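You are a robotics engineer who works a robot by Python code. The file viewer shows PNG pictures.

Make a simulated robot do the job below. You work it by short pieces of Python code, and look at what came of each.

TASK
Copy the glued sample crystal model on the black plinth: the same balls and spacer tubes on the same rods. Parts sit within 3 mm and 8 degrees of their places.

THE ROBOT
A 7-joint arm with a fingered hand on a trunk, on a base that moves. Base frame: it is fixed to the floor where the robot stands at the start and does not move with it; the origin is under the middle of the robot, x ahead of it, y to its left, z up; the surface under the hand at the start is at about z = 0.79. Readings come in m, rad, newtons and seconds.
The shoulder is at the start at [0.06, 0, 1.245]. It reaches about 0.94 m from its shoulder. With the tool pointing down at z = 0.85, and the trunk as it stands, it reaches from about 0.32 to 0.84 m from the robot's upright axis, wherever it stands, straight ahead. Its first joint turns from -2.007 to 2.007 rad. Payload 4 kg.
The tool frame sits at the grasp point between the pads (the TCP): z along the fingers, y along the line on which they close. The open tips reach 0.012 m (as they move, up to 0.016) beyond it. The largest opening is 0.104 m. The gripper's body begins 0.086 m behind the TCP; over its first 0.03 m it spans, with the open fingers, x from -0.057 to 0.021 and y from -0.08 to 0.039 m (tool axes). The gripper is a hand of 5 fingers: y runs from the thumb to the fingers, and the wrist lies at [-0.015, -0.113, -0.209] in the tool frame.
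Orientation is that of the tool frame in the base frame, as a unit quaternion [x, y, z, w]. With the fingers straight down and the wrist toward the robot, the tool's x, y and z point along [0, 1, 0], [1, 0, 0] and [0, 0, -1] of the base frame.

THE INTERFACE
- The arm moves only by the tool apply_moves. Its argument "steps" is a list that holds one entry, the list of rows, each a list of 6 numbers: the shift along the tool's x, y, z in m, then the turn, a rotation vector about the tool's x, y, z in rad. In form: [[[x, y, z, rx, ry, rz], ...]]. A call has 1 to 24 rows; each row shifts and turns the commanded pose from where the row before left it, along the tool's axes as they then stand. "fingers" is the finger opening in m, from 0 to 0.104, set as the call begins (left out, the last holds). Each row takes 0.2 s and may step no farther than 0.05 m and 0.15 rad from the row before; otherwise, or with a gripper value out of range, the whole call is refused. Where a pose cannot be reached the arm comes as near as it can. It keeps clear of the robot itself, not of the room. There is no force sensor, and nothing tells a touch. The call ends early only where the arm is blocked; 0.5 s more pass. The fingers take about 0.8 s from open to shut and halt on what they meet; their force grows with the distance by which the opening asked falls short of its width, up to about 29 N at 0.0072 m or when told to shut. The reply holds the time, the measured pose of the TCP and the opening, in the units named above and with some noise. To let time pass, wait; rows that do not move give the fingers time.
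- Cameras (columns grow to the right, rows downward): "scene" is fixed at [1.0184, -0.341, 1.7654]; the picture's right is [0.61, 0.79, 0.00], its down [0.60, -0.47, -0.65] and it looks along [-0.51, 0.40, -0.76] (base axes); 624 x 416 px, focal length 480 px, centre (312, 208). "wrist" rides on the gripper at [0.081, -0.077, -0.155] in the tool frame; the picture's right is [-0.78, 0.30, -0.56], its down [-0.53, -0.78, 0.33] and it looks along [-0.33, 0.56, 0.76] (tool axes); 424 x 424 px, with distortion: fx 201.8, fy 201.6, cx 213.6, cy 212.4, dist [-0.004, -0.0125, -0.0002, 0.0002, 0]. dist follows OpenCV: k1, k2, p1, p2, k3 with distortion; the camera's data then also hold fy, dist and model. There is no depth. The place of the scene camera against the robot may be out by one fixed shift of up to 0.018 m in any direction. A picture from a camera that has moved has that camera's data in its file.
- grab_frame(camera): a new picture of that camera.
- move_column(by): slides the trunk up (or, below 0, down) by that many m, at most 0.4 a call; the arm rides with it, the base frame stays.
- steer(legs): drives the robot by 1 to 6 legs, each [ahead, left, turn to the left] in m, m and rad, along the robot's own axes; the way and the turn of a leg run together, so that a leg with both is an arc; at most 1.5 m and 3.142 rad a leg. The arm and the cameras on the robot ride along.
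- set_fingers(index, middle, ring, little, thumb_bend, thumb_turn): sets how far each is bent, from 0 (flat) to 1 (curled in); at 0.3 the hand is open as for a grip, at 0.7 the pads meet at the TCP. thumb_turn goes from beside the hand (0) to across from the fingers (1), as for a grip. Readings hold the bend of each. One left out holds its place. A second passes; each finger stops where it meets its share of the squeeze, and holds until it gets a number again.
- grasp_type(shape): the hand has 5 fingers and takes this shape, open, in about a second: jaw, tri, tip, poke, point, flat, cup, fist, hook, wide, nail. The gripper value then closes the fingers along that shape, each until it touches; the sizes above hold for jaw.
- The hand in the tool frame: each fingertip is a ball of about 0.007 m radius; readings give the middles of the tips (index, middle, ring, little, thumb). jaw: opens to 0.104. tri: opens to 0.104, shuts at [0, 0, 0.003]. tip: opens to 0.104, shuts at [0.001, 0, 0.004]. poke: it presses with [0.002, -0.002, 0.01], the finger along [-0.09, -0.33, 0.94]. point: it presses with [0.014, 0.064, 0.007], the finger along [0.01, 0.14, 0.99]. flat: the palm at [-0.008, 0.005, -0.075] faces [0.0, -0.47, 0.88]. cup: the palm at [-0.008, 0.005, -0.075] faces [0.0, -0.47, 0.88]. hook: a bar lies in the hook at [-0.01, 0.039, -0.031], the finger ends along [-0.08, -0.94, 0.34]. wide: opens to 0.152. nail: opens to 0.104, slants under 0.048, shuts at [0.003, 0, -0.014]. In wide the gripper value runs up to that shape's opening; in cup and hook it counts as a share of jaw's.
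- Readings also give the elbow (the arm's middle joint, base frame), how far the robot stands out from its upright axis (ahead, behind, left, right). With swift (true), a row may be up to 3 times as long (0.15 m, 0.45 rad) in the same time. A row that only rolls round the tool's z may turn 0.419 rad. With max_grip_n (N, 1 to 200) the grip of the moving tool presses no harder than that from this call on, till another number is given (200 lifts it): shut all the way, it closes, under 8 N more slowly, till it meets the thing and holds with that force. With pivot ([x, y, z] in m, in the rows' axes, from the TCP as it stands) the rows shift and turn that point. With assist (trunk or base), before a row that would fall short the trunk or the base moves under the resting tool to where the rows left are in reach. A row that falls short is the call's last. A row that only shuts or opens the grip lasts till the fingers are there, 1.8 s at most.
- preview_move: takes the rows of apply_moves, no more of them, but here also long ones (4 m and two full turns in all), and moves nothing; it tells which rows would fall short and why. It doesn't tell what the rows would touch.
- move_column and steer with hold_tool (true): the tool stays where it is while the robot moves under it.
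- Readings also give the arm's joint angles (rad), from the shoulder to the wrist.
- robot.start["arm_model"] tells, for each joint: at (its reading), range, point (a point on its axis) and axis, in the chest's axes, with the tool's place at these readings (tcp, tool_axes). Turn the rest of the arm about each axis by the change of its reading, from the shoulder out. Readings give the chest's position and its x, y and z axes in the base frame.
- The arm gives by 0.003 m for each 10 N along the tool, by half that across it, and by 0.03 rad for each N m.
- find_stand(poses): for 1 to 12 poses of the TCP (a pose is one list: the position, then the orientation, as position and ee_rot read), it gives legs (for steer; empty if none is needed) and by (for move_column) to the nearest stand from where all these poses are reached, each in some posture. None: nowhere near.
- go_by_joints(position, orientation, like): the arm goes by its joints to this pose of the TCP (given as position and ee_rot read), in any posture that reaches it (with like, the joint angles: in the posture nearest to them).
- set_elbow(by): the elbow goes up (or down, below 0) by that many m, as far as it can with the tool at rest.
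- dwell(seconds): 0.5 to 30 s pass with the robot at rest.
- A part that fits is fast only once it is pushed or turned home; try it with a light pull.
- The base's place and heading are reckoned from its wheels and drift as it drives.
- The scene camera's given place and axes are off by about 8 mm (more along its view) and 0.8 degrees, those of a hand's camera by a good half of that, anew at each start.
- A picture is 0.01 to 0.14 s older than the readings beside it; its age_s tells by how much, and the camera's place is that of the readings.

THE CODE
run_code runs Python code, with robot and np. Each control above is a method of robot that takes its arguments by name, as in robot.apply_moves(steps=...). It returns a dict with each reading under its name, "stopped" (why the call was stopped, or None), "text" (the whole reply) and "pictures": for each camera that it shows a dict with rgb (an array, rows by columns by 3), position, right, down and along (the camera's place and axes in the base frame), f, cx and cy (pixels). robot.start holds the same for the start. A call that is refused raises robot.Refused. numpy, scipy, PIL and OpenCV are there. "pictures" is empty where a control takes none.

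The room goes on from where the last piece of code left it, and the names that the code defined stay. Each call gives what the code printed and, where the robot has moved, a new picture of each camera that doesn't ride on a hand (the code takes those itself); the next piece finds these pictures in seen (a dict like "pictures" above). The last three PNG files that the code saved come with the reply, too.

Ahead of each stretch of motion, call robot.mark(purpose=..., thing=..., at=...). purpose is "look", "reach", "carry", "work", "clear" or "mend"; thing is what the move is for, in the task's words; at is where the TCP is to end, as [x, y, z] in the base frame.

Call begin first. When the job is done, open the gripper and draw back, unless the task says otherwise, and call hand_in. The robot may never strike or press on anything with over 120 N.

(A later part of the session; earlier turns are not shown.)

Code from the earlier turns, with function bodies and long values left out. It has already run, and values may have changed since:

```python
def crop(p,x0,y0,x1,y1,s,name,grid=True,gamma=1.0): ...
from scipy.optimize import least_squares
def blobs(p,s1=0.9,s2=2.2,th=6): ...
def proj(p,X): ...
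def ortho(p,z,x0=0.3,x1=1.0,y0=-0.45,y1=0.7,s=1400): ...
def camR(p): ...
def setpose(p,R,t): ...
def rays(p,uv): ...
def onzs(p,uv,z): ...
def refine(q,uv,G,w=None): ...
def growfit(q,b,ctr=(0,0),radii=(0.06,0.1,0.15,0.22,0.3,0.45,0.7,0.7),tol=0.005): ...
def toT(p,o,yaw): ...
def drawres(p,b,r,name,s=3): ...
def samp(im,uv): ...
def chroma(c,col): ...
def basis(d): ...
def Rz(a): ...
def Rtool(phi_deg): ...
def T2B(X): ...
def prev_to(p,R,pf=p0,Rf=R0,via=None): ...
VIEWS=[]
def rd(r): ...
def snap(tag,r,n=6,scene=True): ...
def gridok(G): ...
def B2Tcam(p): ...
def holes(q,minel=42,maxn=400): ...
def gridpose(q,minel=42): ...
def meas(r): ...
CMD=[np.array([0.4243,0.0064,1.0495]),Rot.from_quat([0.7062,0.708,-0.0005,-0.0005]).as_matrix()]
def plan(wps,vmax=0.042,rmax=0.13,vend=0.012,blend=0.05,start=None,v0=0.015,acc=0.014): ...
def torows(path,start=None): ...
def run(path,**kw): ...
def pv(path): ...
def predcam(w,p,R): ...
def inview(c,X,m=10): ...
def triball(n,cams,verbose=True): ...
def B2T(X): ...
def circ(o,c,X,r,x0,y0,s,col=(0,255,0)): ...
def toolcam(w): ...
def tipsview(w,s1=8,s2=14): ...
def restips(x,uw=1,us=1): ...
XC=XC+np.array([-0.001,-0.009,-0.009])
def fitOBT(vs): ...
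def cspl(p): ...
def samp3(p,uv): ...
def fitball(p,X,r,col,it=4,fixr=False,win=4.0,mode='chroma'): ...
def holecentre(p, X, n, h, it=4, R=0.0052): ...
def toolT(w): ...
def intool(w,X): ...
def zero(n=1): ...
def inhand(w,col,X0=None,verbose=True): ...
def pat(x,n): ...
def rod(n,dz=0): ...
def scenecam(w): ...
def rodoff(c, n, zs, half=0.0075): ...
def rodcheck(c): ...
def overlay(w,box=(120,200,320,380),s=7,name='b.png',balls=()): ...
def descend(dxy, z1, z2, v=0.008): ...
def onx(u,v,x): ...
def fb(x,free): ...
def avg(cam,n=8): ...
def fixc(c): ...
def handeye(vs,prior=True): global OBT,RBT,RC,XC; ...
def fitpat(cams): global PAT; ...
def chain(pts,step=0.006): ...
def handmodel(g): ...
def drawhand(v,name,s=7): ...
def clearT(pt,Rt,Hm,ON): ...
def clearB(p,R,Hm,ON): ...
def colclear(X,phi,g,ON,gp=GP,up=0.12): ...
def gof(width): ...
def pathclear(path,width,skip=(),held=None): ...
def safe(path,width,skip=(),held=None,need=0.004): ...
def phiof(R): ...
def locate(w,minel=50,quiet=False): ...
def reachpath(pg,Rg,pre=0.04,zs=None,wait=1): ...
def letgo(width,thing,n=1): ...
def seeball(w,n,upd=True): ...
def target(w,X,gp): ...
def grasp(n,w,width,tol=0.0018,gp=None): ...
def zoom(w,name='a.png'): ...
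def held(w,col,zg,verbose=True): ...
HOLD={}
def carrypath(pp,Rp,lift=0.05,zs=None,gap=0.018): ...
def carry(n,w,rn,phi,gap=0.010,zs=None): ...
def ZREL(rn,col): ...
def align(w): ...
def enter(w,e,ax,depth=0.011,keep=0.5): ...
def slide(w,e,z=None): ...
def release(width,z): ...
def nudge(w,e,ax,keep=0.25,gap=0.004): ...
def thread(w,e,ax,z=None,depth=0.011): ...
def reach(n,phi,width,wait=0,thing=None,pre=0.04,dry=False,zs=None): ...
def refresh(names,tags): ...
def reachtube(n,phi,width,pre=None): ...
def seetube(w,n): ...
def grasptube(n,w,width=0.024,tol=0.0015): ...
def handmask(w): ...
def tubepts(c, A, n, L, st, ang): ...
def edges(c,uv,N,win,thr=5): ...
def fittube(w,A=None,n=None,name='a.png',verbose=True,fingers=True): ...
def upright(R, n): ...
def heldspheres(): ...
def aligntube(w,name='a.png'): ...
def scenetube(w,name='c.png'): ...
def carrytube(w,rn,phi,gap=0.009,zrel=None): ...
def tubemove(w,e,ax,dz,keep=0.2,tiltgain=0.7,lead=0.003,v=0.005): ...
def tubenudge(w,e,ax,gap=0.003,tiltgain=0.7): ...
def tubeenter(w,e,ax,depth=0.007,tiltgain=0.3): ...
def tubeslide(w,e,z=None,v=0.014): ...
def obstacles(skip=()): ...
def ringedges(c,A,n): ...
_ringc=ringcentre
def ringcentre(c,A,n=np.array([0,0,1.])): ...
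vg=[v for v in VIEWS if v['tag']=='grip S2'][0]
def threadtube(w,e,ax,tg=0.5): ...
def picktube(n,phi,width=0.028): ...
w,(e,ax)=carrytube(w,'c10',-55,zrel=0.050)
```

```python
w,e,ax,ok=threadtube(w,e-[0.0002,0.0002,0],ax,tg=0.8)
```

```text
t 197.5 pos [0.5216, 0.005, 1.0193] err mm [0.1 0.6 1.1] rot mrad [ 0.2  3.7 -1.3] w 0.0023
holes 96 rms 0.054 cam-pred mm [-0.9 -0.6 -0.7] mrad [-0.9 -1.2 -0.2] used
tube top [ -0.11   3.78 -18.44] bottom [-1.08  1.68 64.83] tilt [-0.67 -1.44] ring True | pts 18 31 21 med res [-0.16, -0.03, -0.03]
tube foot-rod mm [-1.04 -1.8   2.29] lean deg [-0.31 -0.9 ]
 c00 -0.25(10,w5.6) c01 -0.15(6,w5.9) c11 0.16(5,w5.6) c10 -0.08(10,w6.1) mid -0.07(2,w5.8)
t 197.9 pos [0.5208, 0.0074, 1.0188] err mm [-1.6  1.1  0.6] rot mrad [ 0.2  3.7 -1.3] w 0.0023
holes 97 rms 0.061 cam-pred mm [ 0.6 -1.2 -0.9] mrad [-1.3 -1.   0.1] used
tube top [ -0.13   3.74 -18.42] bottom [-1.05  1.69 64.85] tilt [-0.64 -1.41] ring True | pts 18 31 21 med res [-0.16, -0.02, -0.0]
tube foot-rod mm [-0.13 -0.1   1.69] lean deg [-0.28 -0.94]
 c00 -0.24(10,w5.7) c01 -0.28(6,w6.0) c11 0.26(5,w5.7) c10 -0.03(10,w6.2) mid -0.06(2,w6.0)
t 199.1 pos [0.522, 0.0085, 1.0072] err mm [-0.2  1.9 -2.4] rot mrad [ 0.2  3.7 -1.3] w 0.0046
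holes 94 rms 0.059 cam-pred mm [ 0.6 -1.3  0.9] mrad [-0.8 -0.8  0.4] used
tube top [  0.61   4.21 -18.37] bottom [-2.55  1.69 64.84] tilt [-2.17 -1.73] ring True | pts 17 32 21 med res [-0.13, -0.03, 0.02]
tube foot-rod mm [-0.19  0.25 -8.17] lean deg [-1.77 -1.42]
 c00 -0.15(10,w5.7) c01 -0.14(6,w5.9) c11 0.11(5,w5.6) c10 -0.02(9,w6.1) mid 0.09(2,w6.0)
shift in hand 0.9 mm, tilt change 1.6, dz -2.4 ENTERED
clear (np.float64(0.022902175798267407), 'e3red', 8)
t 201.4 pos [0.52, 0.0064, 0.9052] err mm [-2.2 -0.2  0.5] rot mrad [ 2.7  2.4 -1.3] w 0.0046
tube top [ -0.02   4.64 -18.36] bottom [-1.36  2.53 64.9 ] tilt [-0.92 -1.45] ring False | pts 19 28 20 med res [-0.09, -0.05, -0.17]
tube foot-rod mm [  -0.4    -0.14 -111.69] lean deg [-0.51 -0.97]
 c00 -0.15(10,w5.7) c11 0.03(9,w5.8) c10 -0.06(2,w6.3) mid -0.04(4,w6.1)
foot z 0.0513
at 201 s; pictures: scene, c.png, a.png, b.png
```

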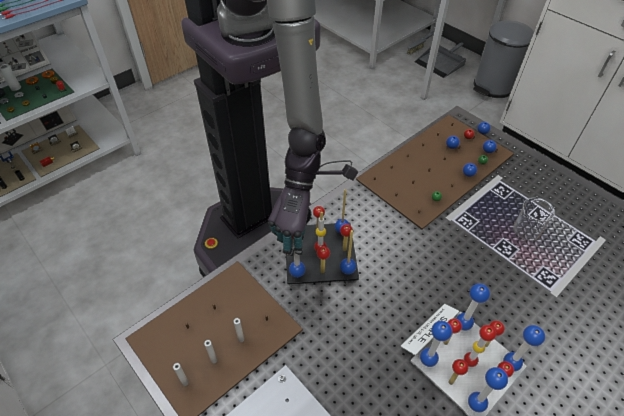

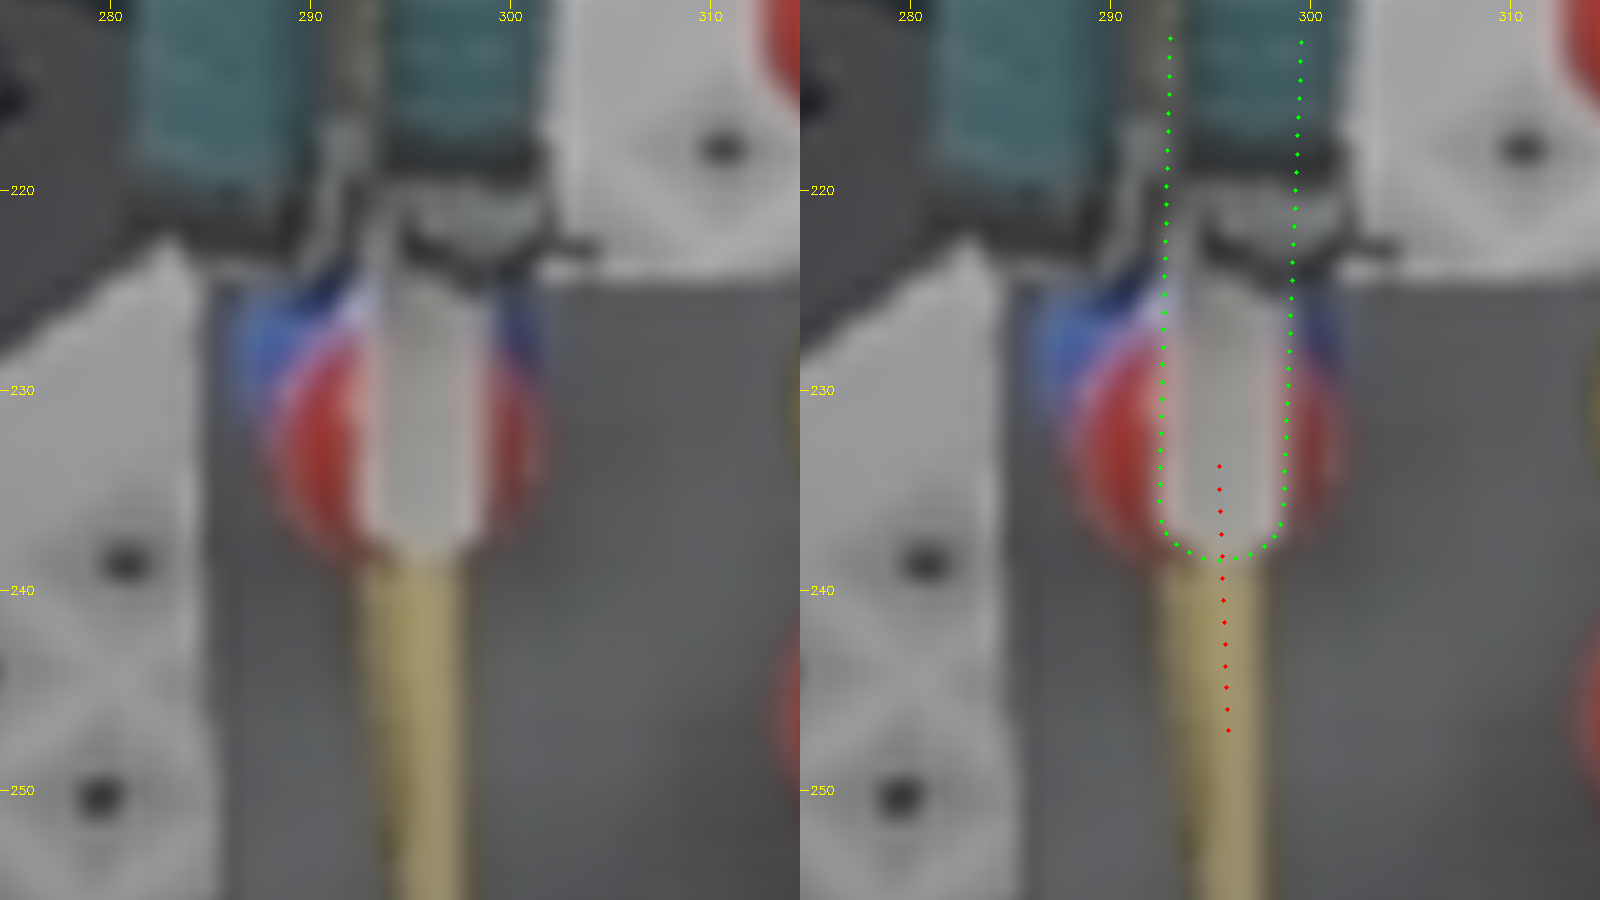

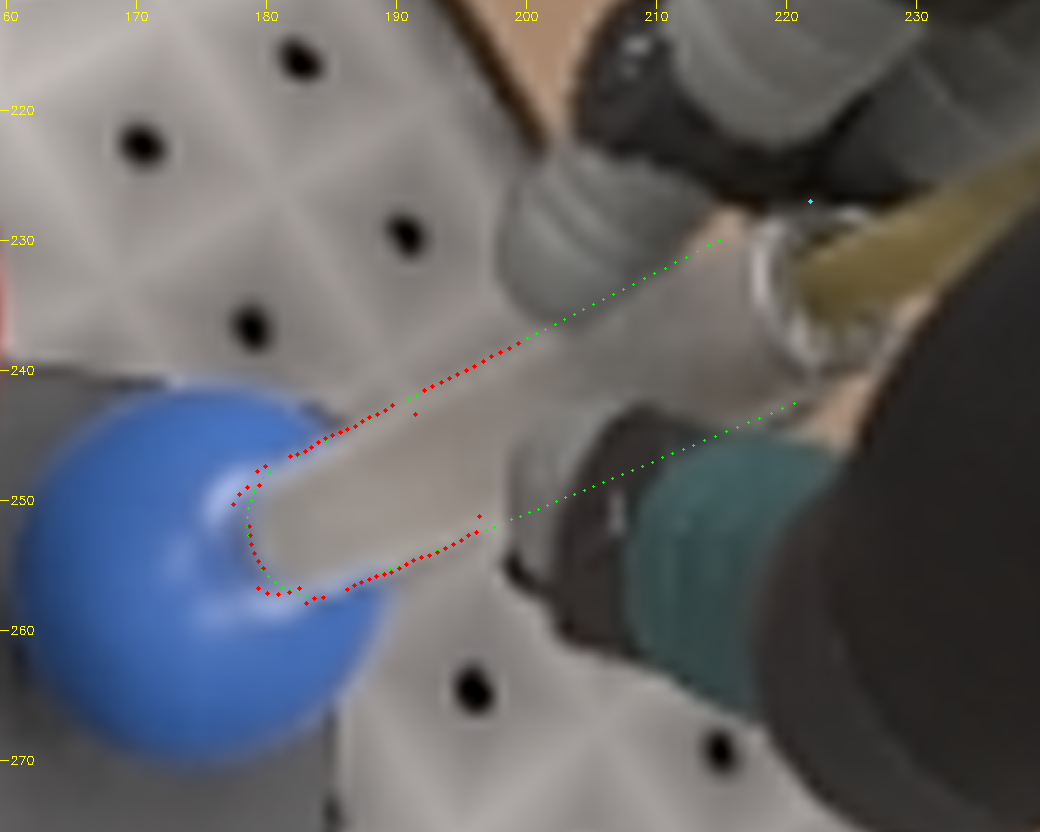

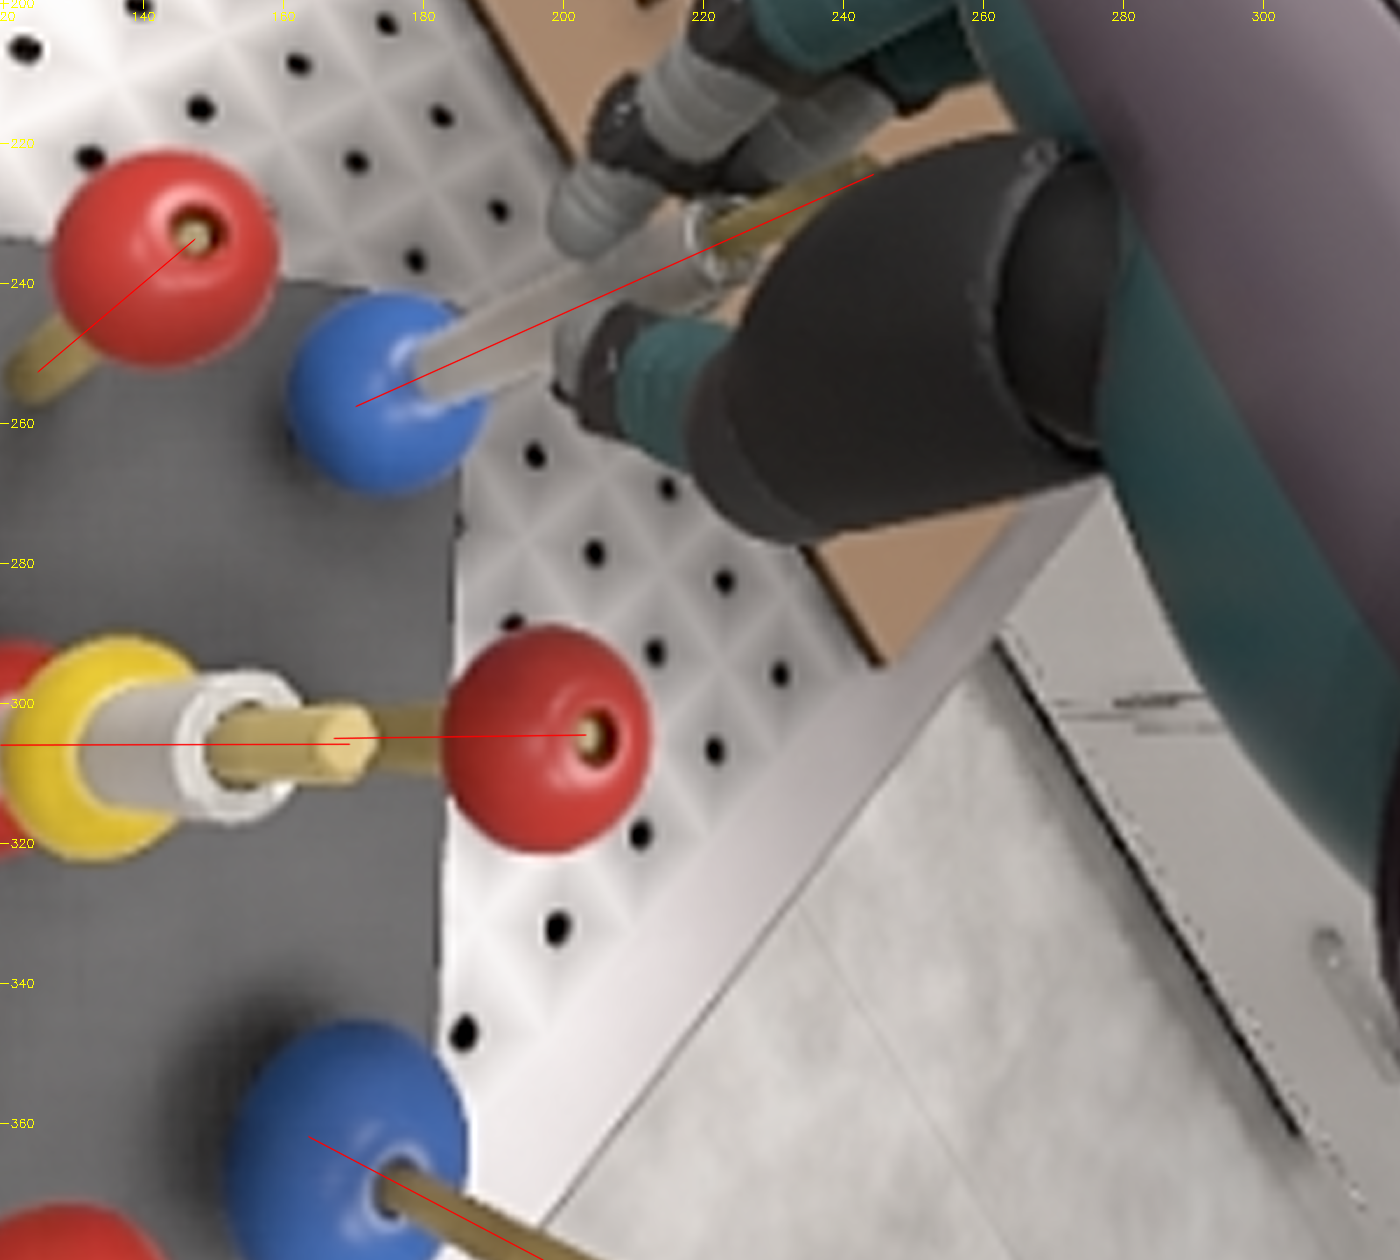

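```python
def threadtube(w,e,ax,tg=0.8):
    if np.linalg.norm(e[:2])>0.0008 or np.degrees(np.linalg.norm(ax[:2]))>1.5: w,(e,ax)=tubenudge(w,e,ax,tiltgain=tg,gap=0.004)
    if np.linalg.norm(e[:2])>0.0015: w,(e,ax)=tubenudge(w,e,ax,tiltgain=0,gap=0.004)
    assert np.linalg.norm(e[:2])<0.0016 and e[2]>0
    w,e,ax,ok=tubeenter(w,e*[0.85,0.85,1],ax,tiltgain=0)
    if ok: w=tubeslide(w,e)
    return w,e,ax,ok
release(0.028,(0.0475,0.131))
w=picktube('T2',-45)
w,(e,ax)=carrytube(w,'c00',-50,zrel=0.0495,gap=0.008)
```

```text
t 203.0 pos [0.5198, 0.0066, 0.9054] err mm [-2.4 -0.   0.7] rot mrad [ 2.7  2.4 -1.3] w 0.0261
own part (np.float64(0.004537466734867534), 'c10long', 0)
rows 11 clear 8.5 mm c10 row 0; every row is in reach
t 205.7 pos [0.581, -0.1896, 0.9057] err mm [-0.2  2.   1.2] rot mrad [ 0.3  4.5 -7.7] w 0.0259
holes 28 rms 0.068 cam-pred mm [-1.7 -1.1 -1.7] mrad [ 1.3 -2.2  1.5] NOT used
T2 top [ 154.7 -136.9   91.7] was [ 153.9 -136.7   91.7] bore r 3.40 0.0
rows 4 clear 22.3 mm T3 row 3; every row is in reach
t 207.0 pos [0.5816, -0.1946, 0.8618] err mm [-0.5 -2.  -0.2] rot mrad [ 0.3  4.5 -5.8] w 0.0236
holes 19 rms 0.076 cam-pred mm [-2.   0.2 -0.5] mrad [ 5.2 -3.2 -0. ] NOT used
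T2 top [ 154.9 -138.2   91.7] was [ 153.9 -136.7   91.7] bore r 3.13 0.0
off centre mm [ 1.6 -0.6 -0.7]
t 207.8 pos [0.5826, -0.1912, 0.8615] err mm [-0.2  0.  -0.5] rot mrad [ 0.3  4.5 -5.8] w 0.0224
holes 20 rms 0.073 cam-pred mm [-1.2 -2.7 -1.1] mrad [ 8.  -3.7 -0.1] NOT used
T2 top [ 155.  -138.1   91.7] was [ 153.9 -136.7   91.7] bore r 3.39 0.0
off centre mm [-1.3  1.1 -1. ]
t 209.6 pos [0.5825, -0.1912, 0.8614] err mm [-0.3  0.  -0.6] rot mrad [ 0.3  4.5 -5.8] w 0.0063
[[0.0093, 0.0083, 0.004], [-0.009, 0.0094, 0.0045], [-0.0003, -0.0115, 0.0028]]
tube top [ -1.21   1.83 -19.18] bottom [-0.78  0.27 64.11] tilt [ 0.3  -1.07] ring True | pts 25 45 21 med res [-0.06, -0.05, -0.02]
tube top [ -2.29   3.42 -19.41] bottom [-1.24  0.14 63.82] tilt [ 0.72 -2.26] ring True | pts 17 29 15 med res [-0.1, -0.02, 0.03]
rows 14 clear 7.0 mm c00 row 13; every row is in reach
t 213.1 pos [0.4228, 0.0744, 1.0233] err mm [-0.4  2.2 -0.1] rot mrad [-1.8  4.5  0.3] w 0.0053
holes 78 rms 0.081 cam-pred mm [ 0.1 -0.2 -0.8] mrad [-0.6 -0.8  0.2] used
tube top [ -0.29   3.07 -19.41] bottom [-2.98  0.47 63.8 ] tilt [-1.85 -1.79] ring True | pts 14 29 19 med res [-0.44, -0.09, -0.04]
tube foot-rod mm [-1.44  0.56  7.27] lean deg [-2.03 -2.01]
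 c00 0.09(10,w6.1) c01 0.09(6,w5.9) c11 -0.06(10,w5.7) mid 0.08(3,w5.8)
at 213 s; pictures: scene, b.png, a.png, c.png
```

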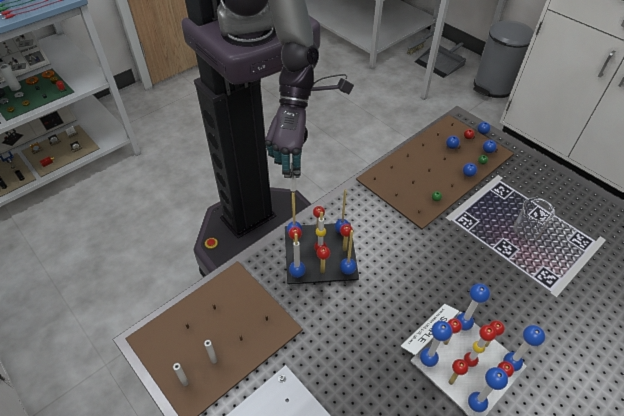

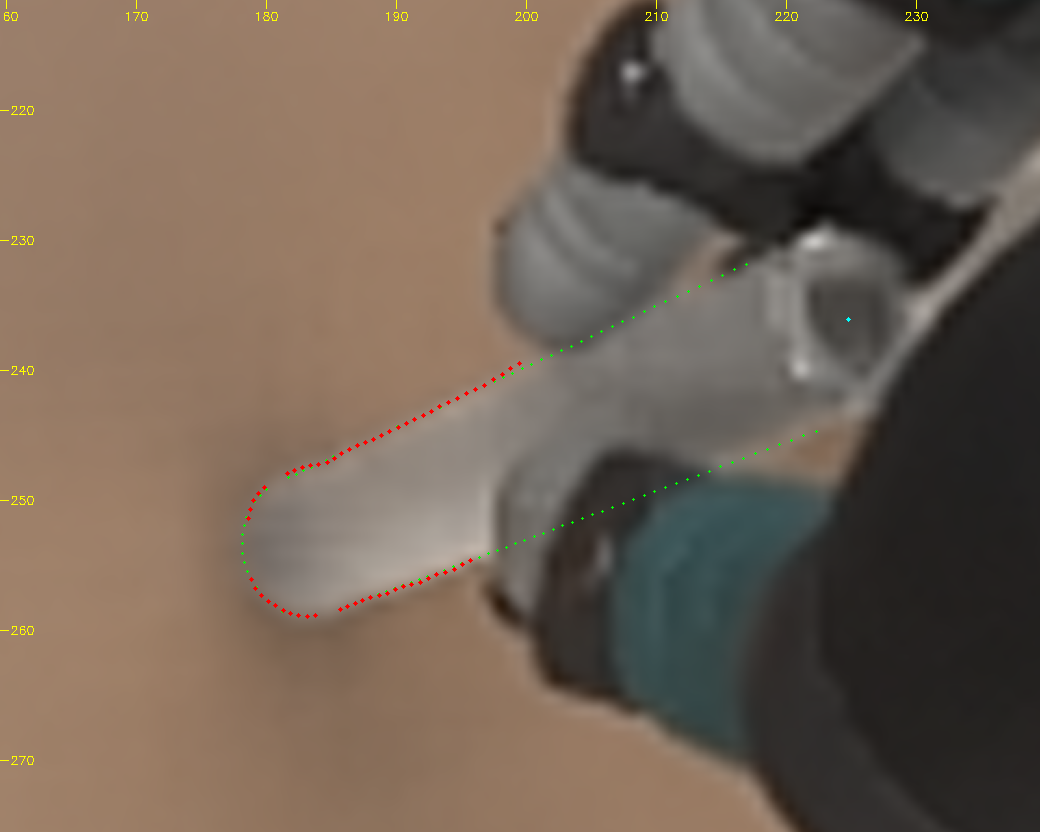

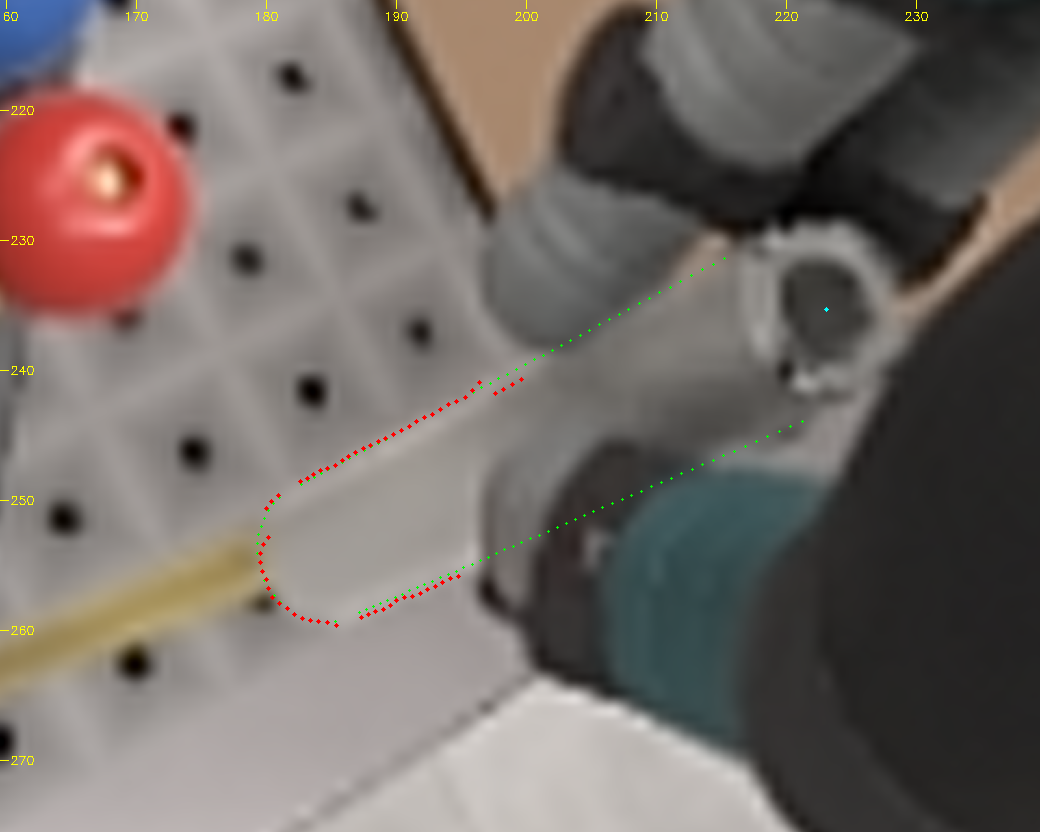

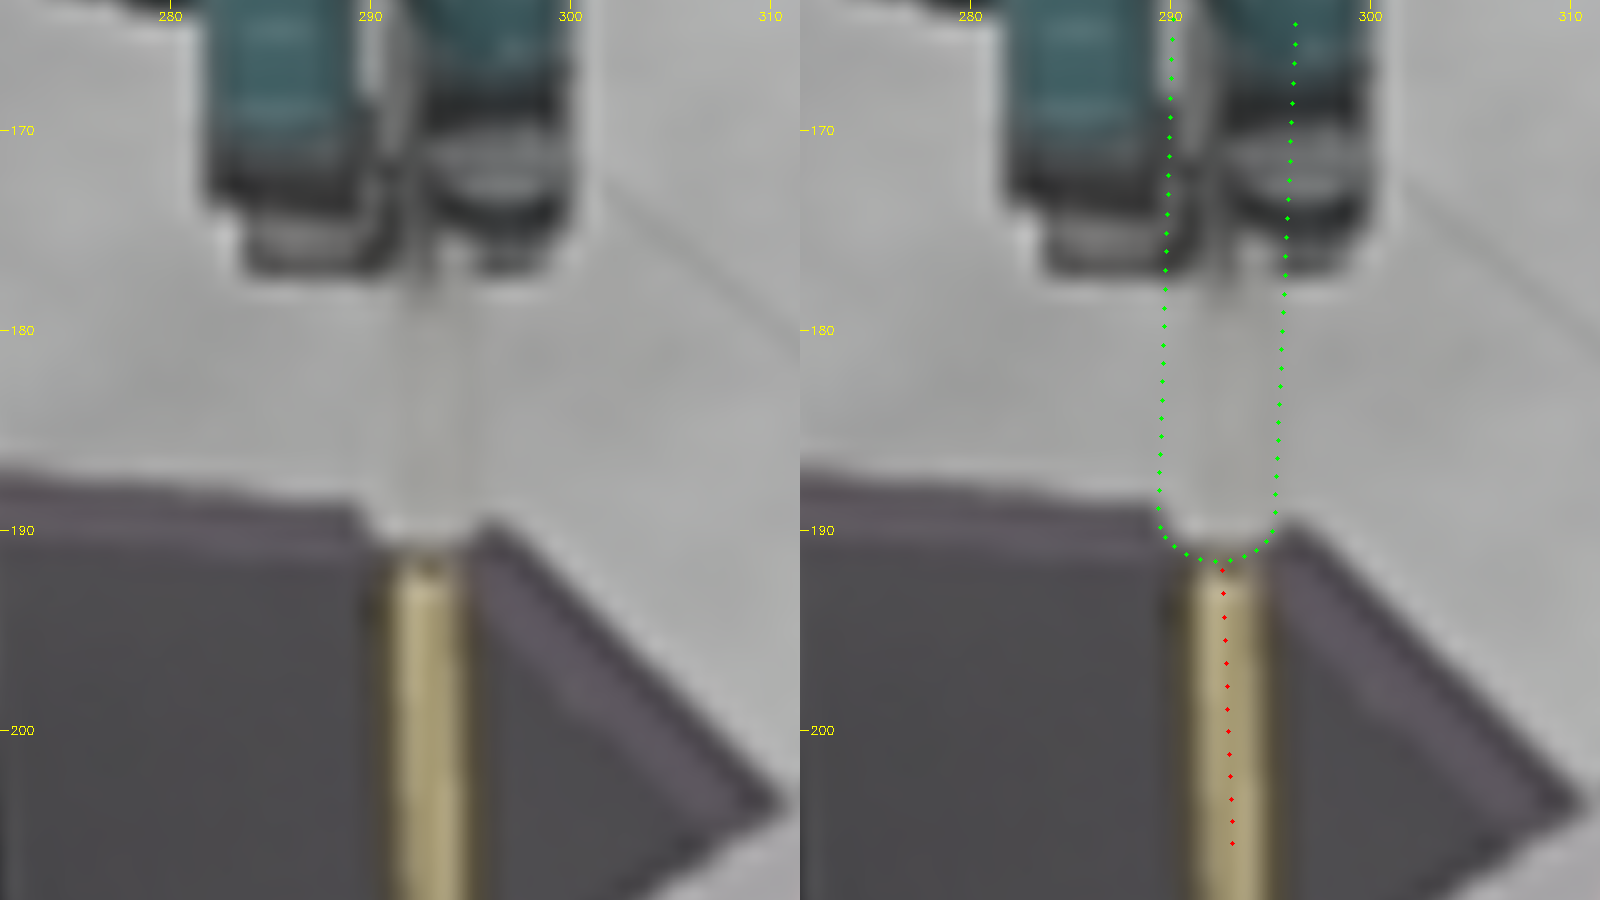

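```python
w,e,ax,ok=threadtube(w,e,ax)
```

```text
t 213.8 pos [0.4242, 0.0716, 1.0204] err mm [1.3 1.4 0.2] rot mrad [1.9 2.6 1.2] w 0.0053
holes 83 rms 0.072 cam-pred mm [-0.9  0.5 -0.4] mrad [0.3 1.2 0. ] used
tube top [ -0.06   3.26 -19.42] bottom [-3.25  0.39 63.77] tilt [-2.19 -1.97] ring True | pts 14 30 21 med res [-0.29, -0.1, -0.04]
tube foot-rod mm [-0.06  0.47  4.5 ] lean deg [-0.78 -0.2 ]
 c00 0.09(10,w6.2) c01 0.08(6,w6.0) c11 -0.09(10,w5.7) mid -0.13(3,w5.7)
t 215.2 pos [0.4247, 0.0715, 1.0122] err mm [1.4 1.4 3.5] rot mrad [-3.1 -1.3  0.4] w 0.0067
holes 79 rms 0.075 cam-pred mm [ 0.5 -0.2 -1. ] mrad [ 1.2  0.6 -1. ] used
tube top [ -1.75   6.29 -19.55] bottom [-5.82 -0.4  63.38] tilt [-2.8 -4.6] ring True | pts 13 28 21 med res [-0.43, -0.05, -0.01]
tube foot-rod mm [-0.52 -1.29 -4.02] lean deg [-2.59  1.33]
 c00 0.12(10,w6.1) c01 0.12(6,w5.9) c11 -0.06(10,w5.6) mid 0.10(3,w5.8)
shift in hand 3.5 mm, tilt change 2.7, dz 3.5 DOUBT
at 215 s; pictures: scene, a.png, c.png
```

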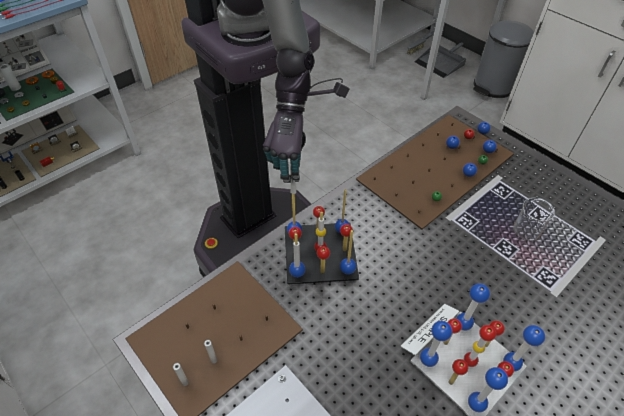

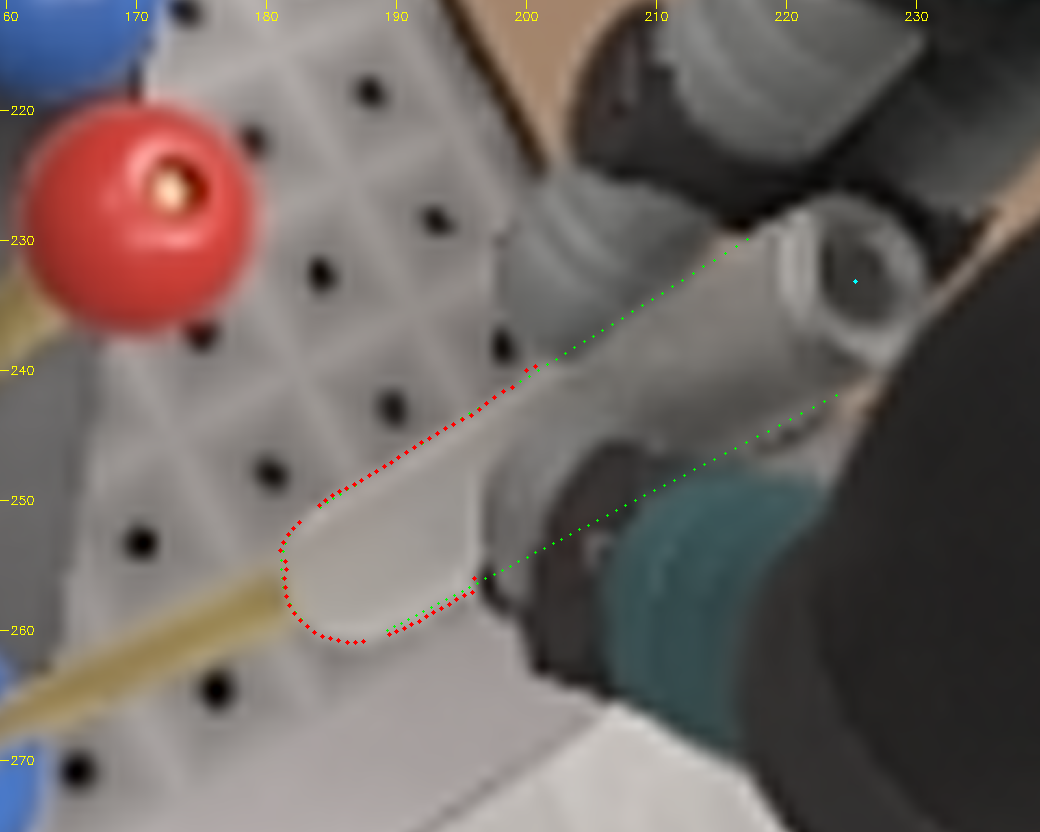

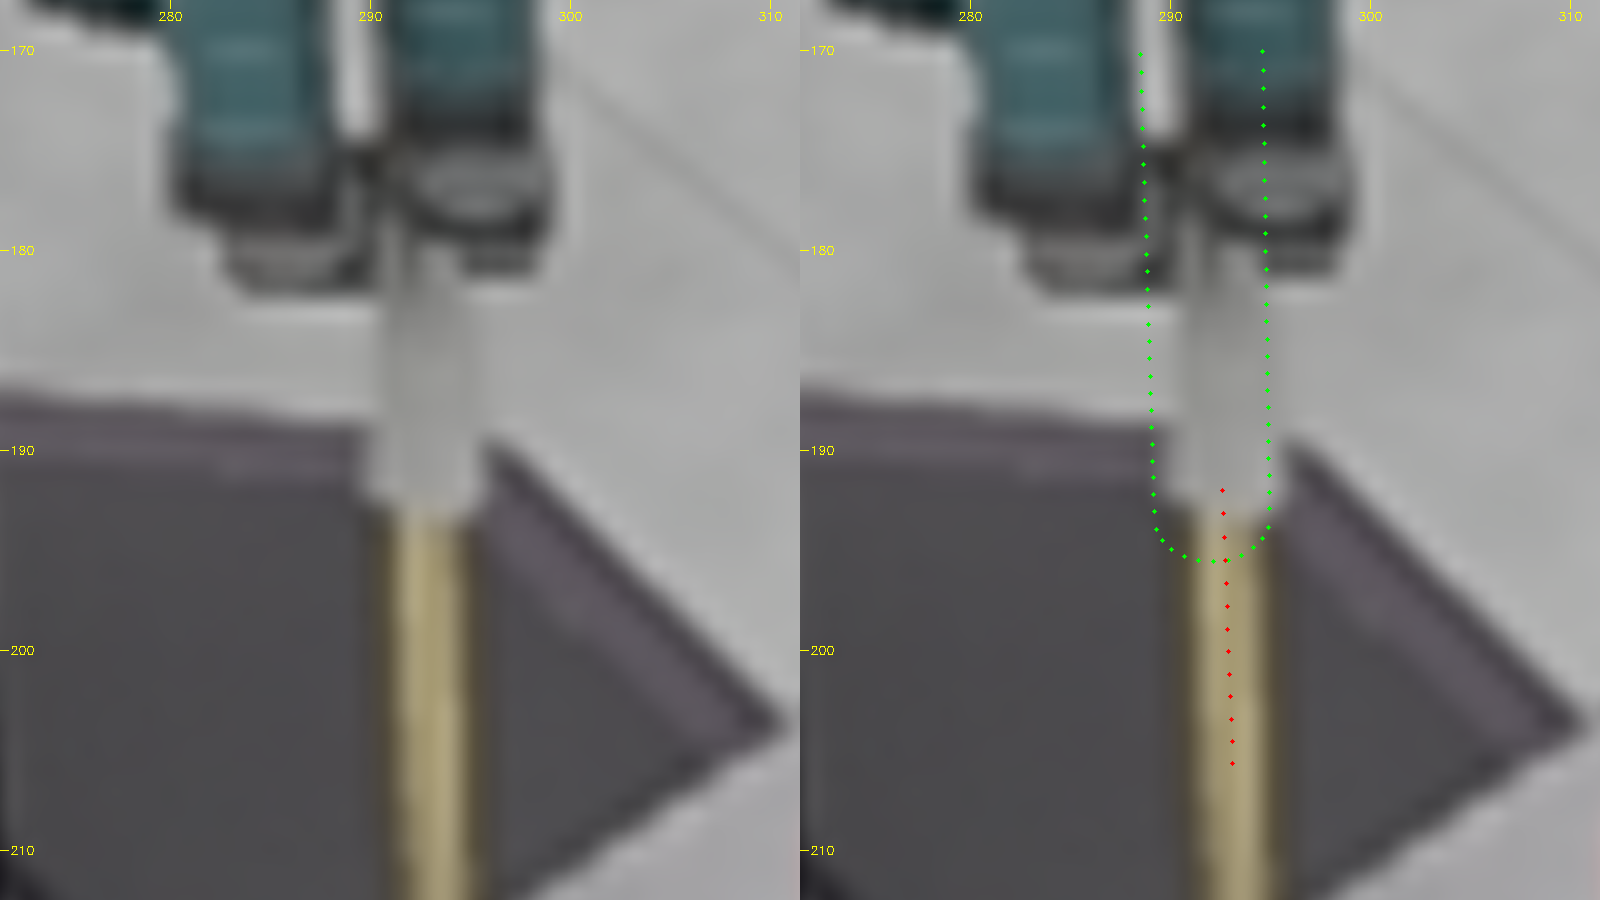

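```python
vn=[v for v in VIEWS if v['tag']=='near c00'][-1]
An,nn=fittube(vn,A=np.array([0,0.0033,-0.0194]),n=np.array([-0.038,-0.034,1]),name=None); G0=An+nn/nn[2]*(0.0035-An[2]); print('G0',G0*1000)
def rezero(w,G0):
    # find the tube's height in the hand from its place between the fingertips
    for it in range(3):
        A,n=fittube(w,name=None,verbose=False,fingers=False); G=A+n/n[2]*(0.0035-A[2]); d=(G-XC)/np.linalg.norm(G-XC); t=(G0-G)[:2]@d[:2]/(d[:2]@d[:2])
        dA=(A-XC)/np.linalg.norm(A-XC); HOLD['A']=A+dA*t; HOLD['ax']=n; HOLD['A0']=HOLD['A'].copy()
    print('top z in hand %.1f'%(HOLD['A0'][2]*1000),'side miss',((G0-G-t*d)[:2]*1000).round(1))
rezero(w,G0); aligntube(w)
robot.mark(purpose='mend',thing='spacer tube',at=[float(x) for x in CMD[0]+[0,0,0.0065]])
r=run([(CMD[0]+[0,0,0.0065],CMD[1])]); w=snap('lifted c00',r,n=10); locate(w); rezero(w,G0); e,ax=aligntube(w); scenetube(w)
```

```text
tube top [ -0.09   3.24 -19.43] bottom [-3.24  0.4  63.77] tilt [-2.17 -1.96] ring True | pts 14 30 21 med res [-0.29, -0.1, -0.03]
G0 [-0.95638164  2.45934691  3.5       ]
top z in hand -23.3 side miss [0.3 0.3]
tube top [  0.4    3.85 -23.47] bottom [-4.58 -1.71 59.5 ] tilt [-3.43 -3.83] ring True | pts 13 28 21 med res [-0.24, -0.03, -0.02]
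tube foot-rod mm [-0.45  0.55 -0.16] lean deg [-2.64  0.33]
 c00 0.12(10,w6.1) c01 0.12(6,w5.9) c11 -0.06(10,w5.6) mid 0.10(3,w5.8)
t 216.3 pos [0.4226, 0.0713, 1.014] err mm [-0.7  1.2 -1.2] rot mrad [-1.9  1.3  0.4] w 0.006
holes 79 rms 0.069 cam-pred mm [ 0.3  0.1 -0. ] mrad [ 1.4  1.1 -0. ] used
top z in hand -21.9 side miss [0.2 0.2]
tube top [ -1.03   4.03 -22.05] bottom [-1.13 -1.75 61.05] tilt [-0.06 -3.98] ring True | pts 16 28 20 med res [-0.09, 0.03, 0.02]
tube foot-rod mm [-0.03  2.93  1.09] lean deg [-0.17  2.52]
 c00 0.10(9,w6.0) c01 0.10(6,w6.0) c11 -0.04(10,w5.7) mid 0.10(3,w5.8)
at 216 s; pictures: scene, a.png, c.png
```

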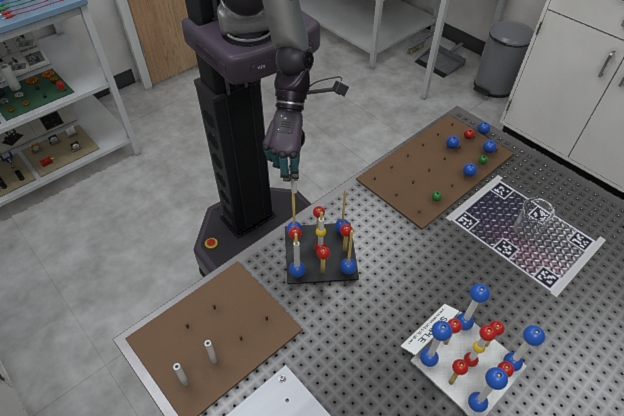

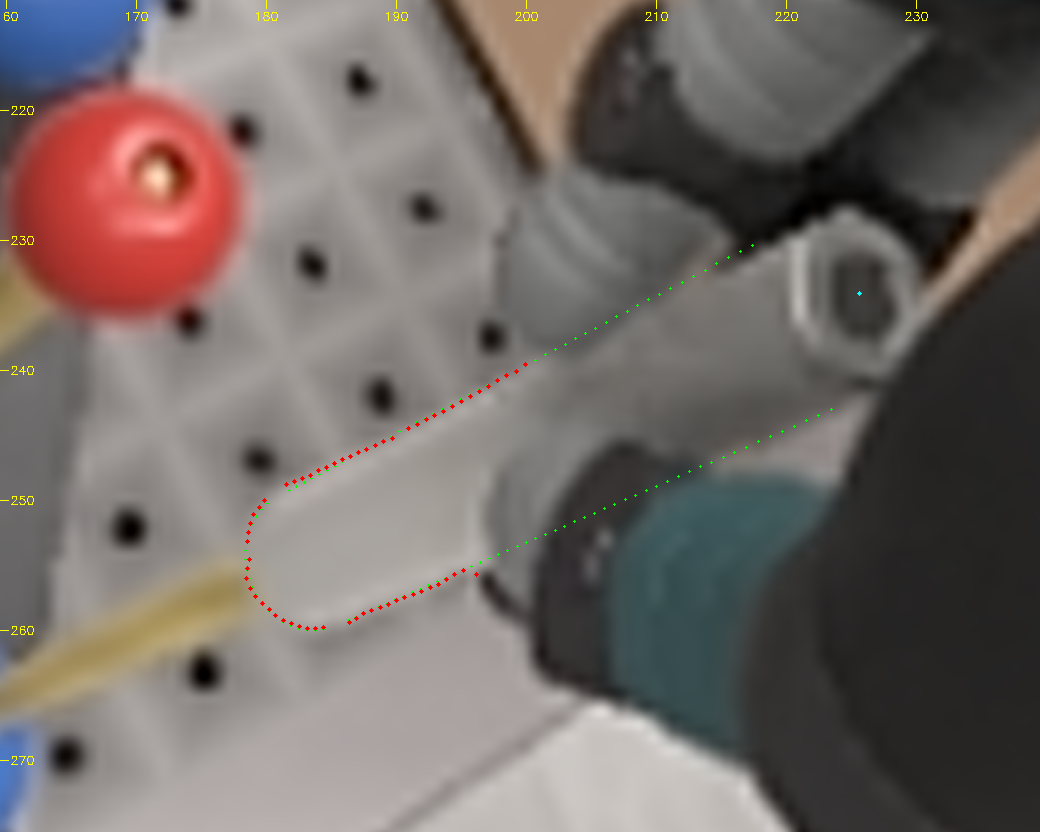

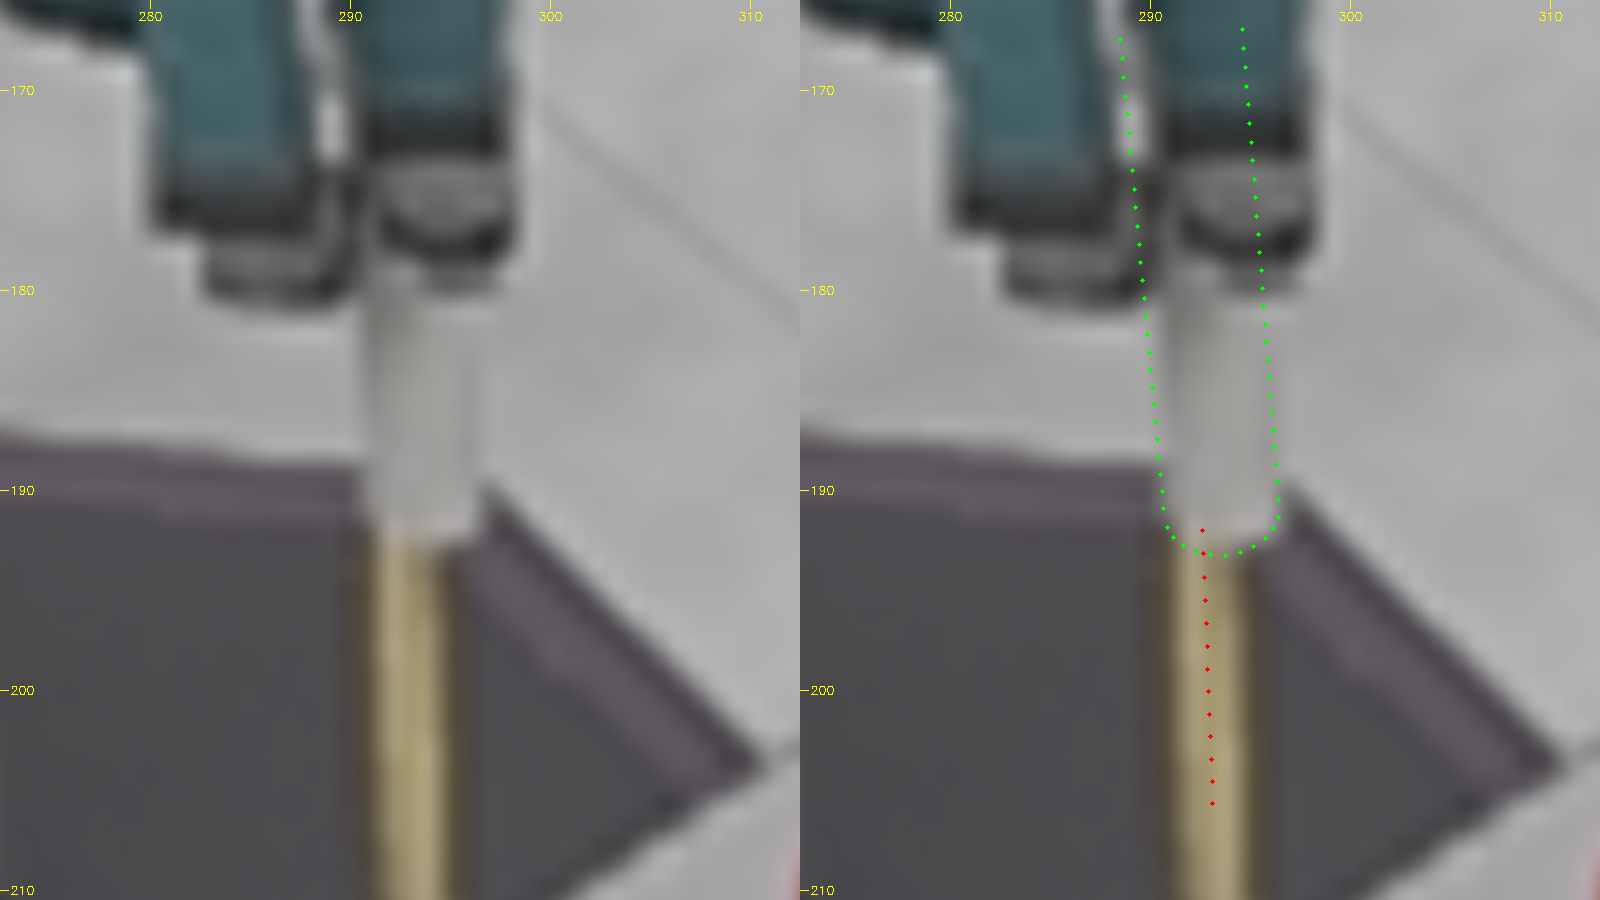

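```python
r=run(tubemove(w,e,ax,-0.001,lead=None,tiltgain=0.9,keep=0)); w=snap('near c00',r,n=10); locate(w); e,ax=aligntube(w); scenetube(w)
G=HOLD['A']+HOLD['ax']/HOLD['ax'][2]*(0.0035-HOLD['A'][2]); print(G*1000)
```

```text
t 217.0 pos [0.4231, 0.0719, 1.0161] err mm [-0.1  2.3 -0.1] rot mrad [ 2.7  2.5 -1.6] w 0.0045
holes 71 rms 0.067 cam-pred mm [-0.6 -1.  -0.4] mrad [-1.7  1.8  1.6] used
tube top [ -0.48   4.43 -22.12] bottom [-3.06 -2.62 60.84] tilt [-1.77 -4.85] ring True | pts 16 29 21 med res [-0.17, -0.01, -0.01]
tube foot-rod mm [-2.29 -0.83  3.33] lean deg [-2.01  0.05]
 c00 0.16(10,w6.2) c01 0.15(7,w5.9) c11 -0.01(10,w5.6) mid 0.02(3,w5.9)
[-1.27878997  2.24975949  3.5       ]
at 217 s; pictures: scene, a.png, c.png
```

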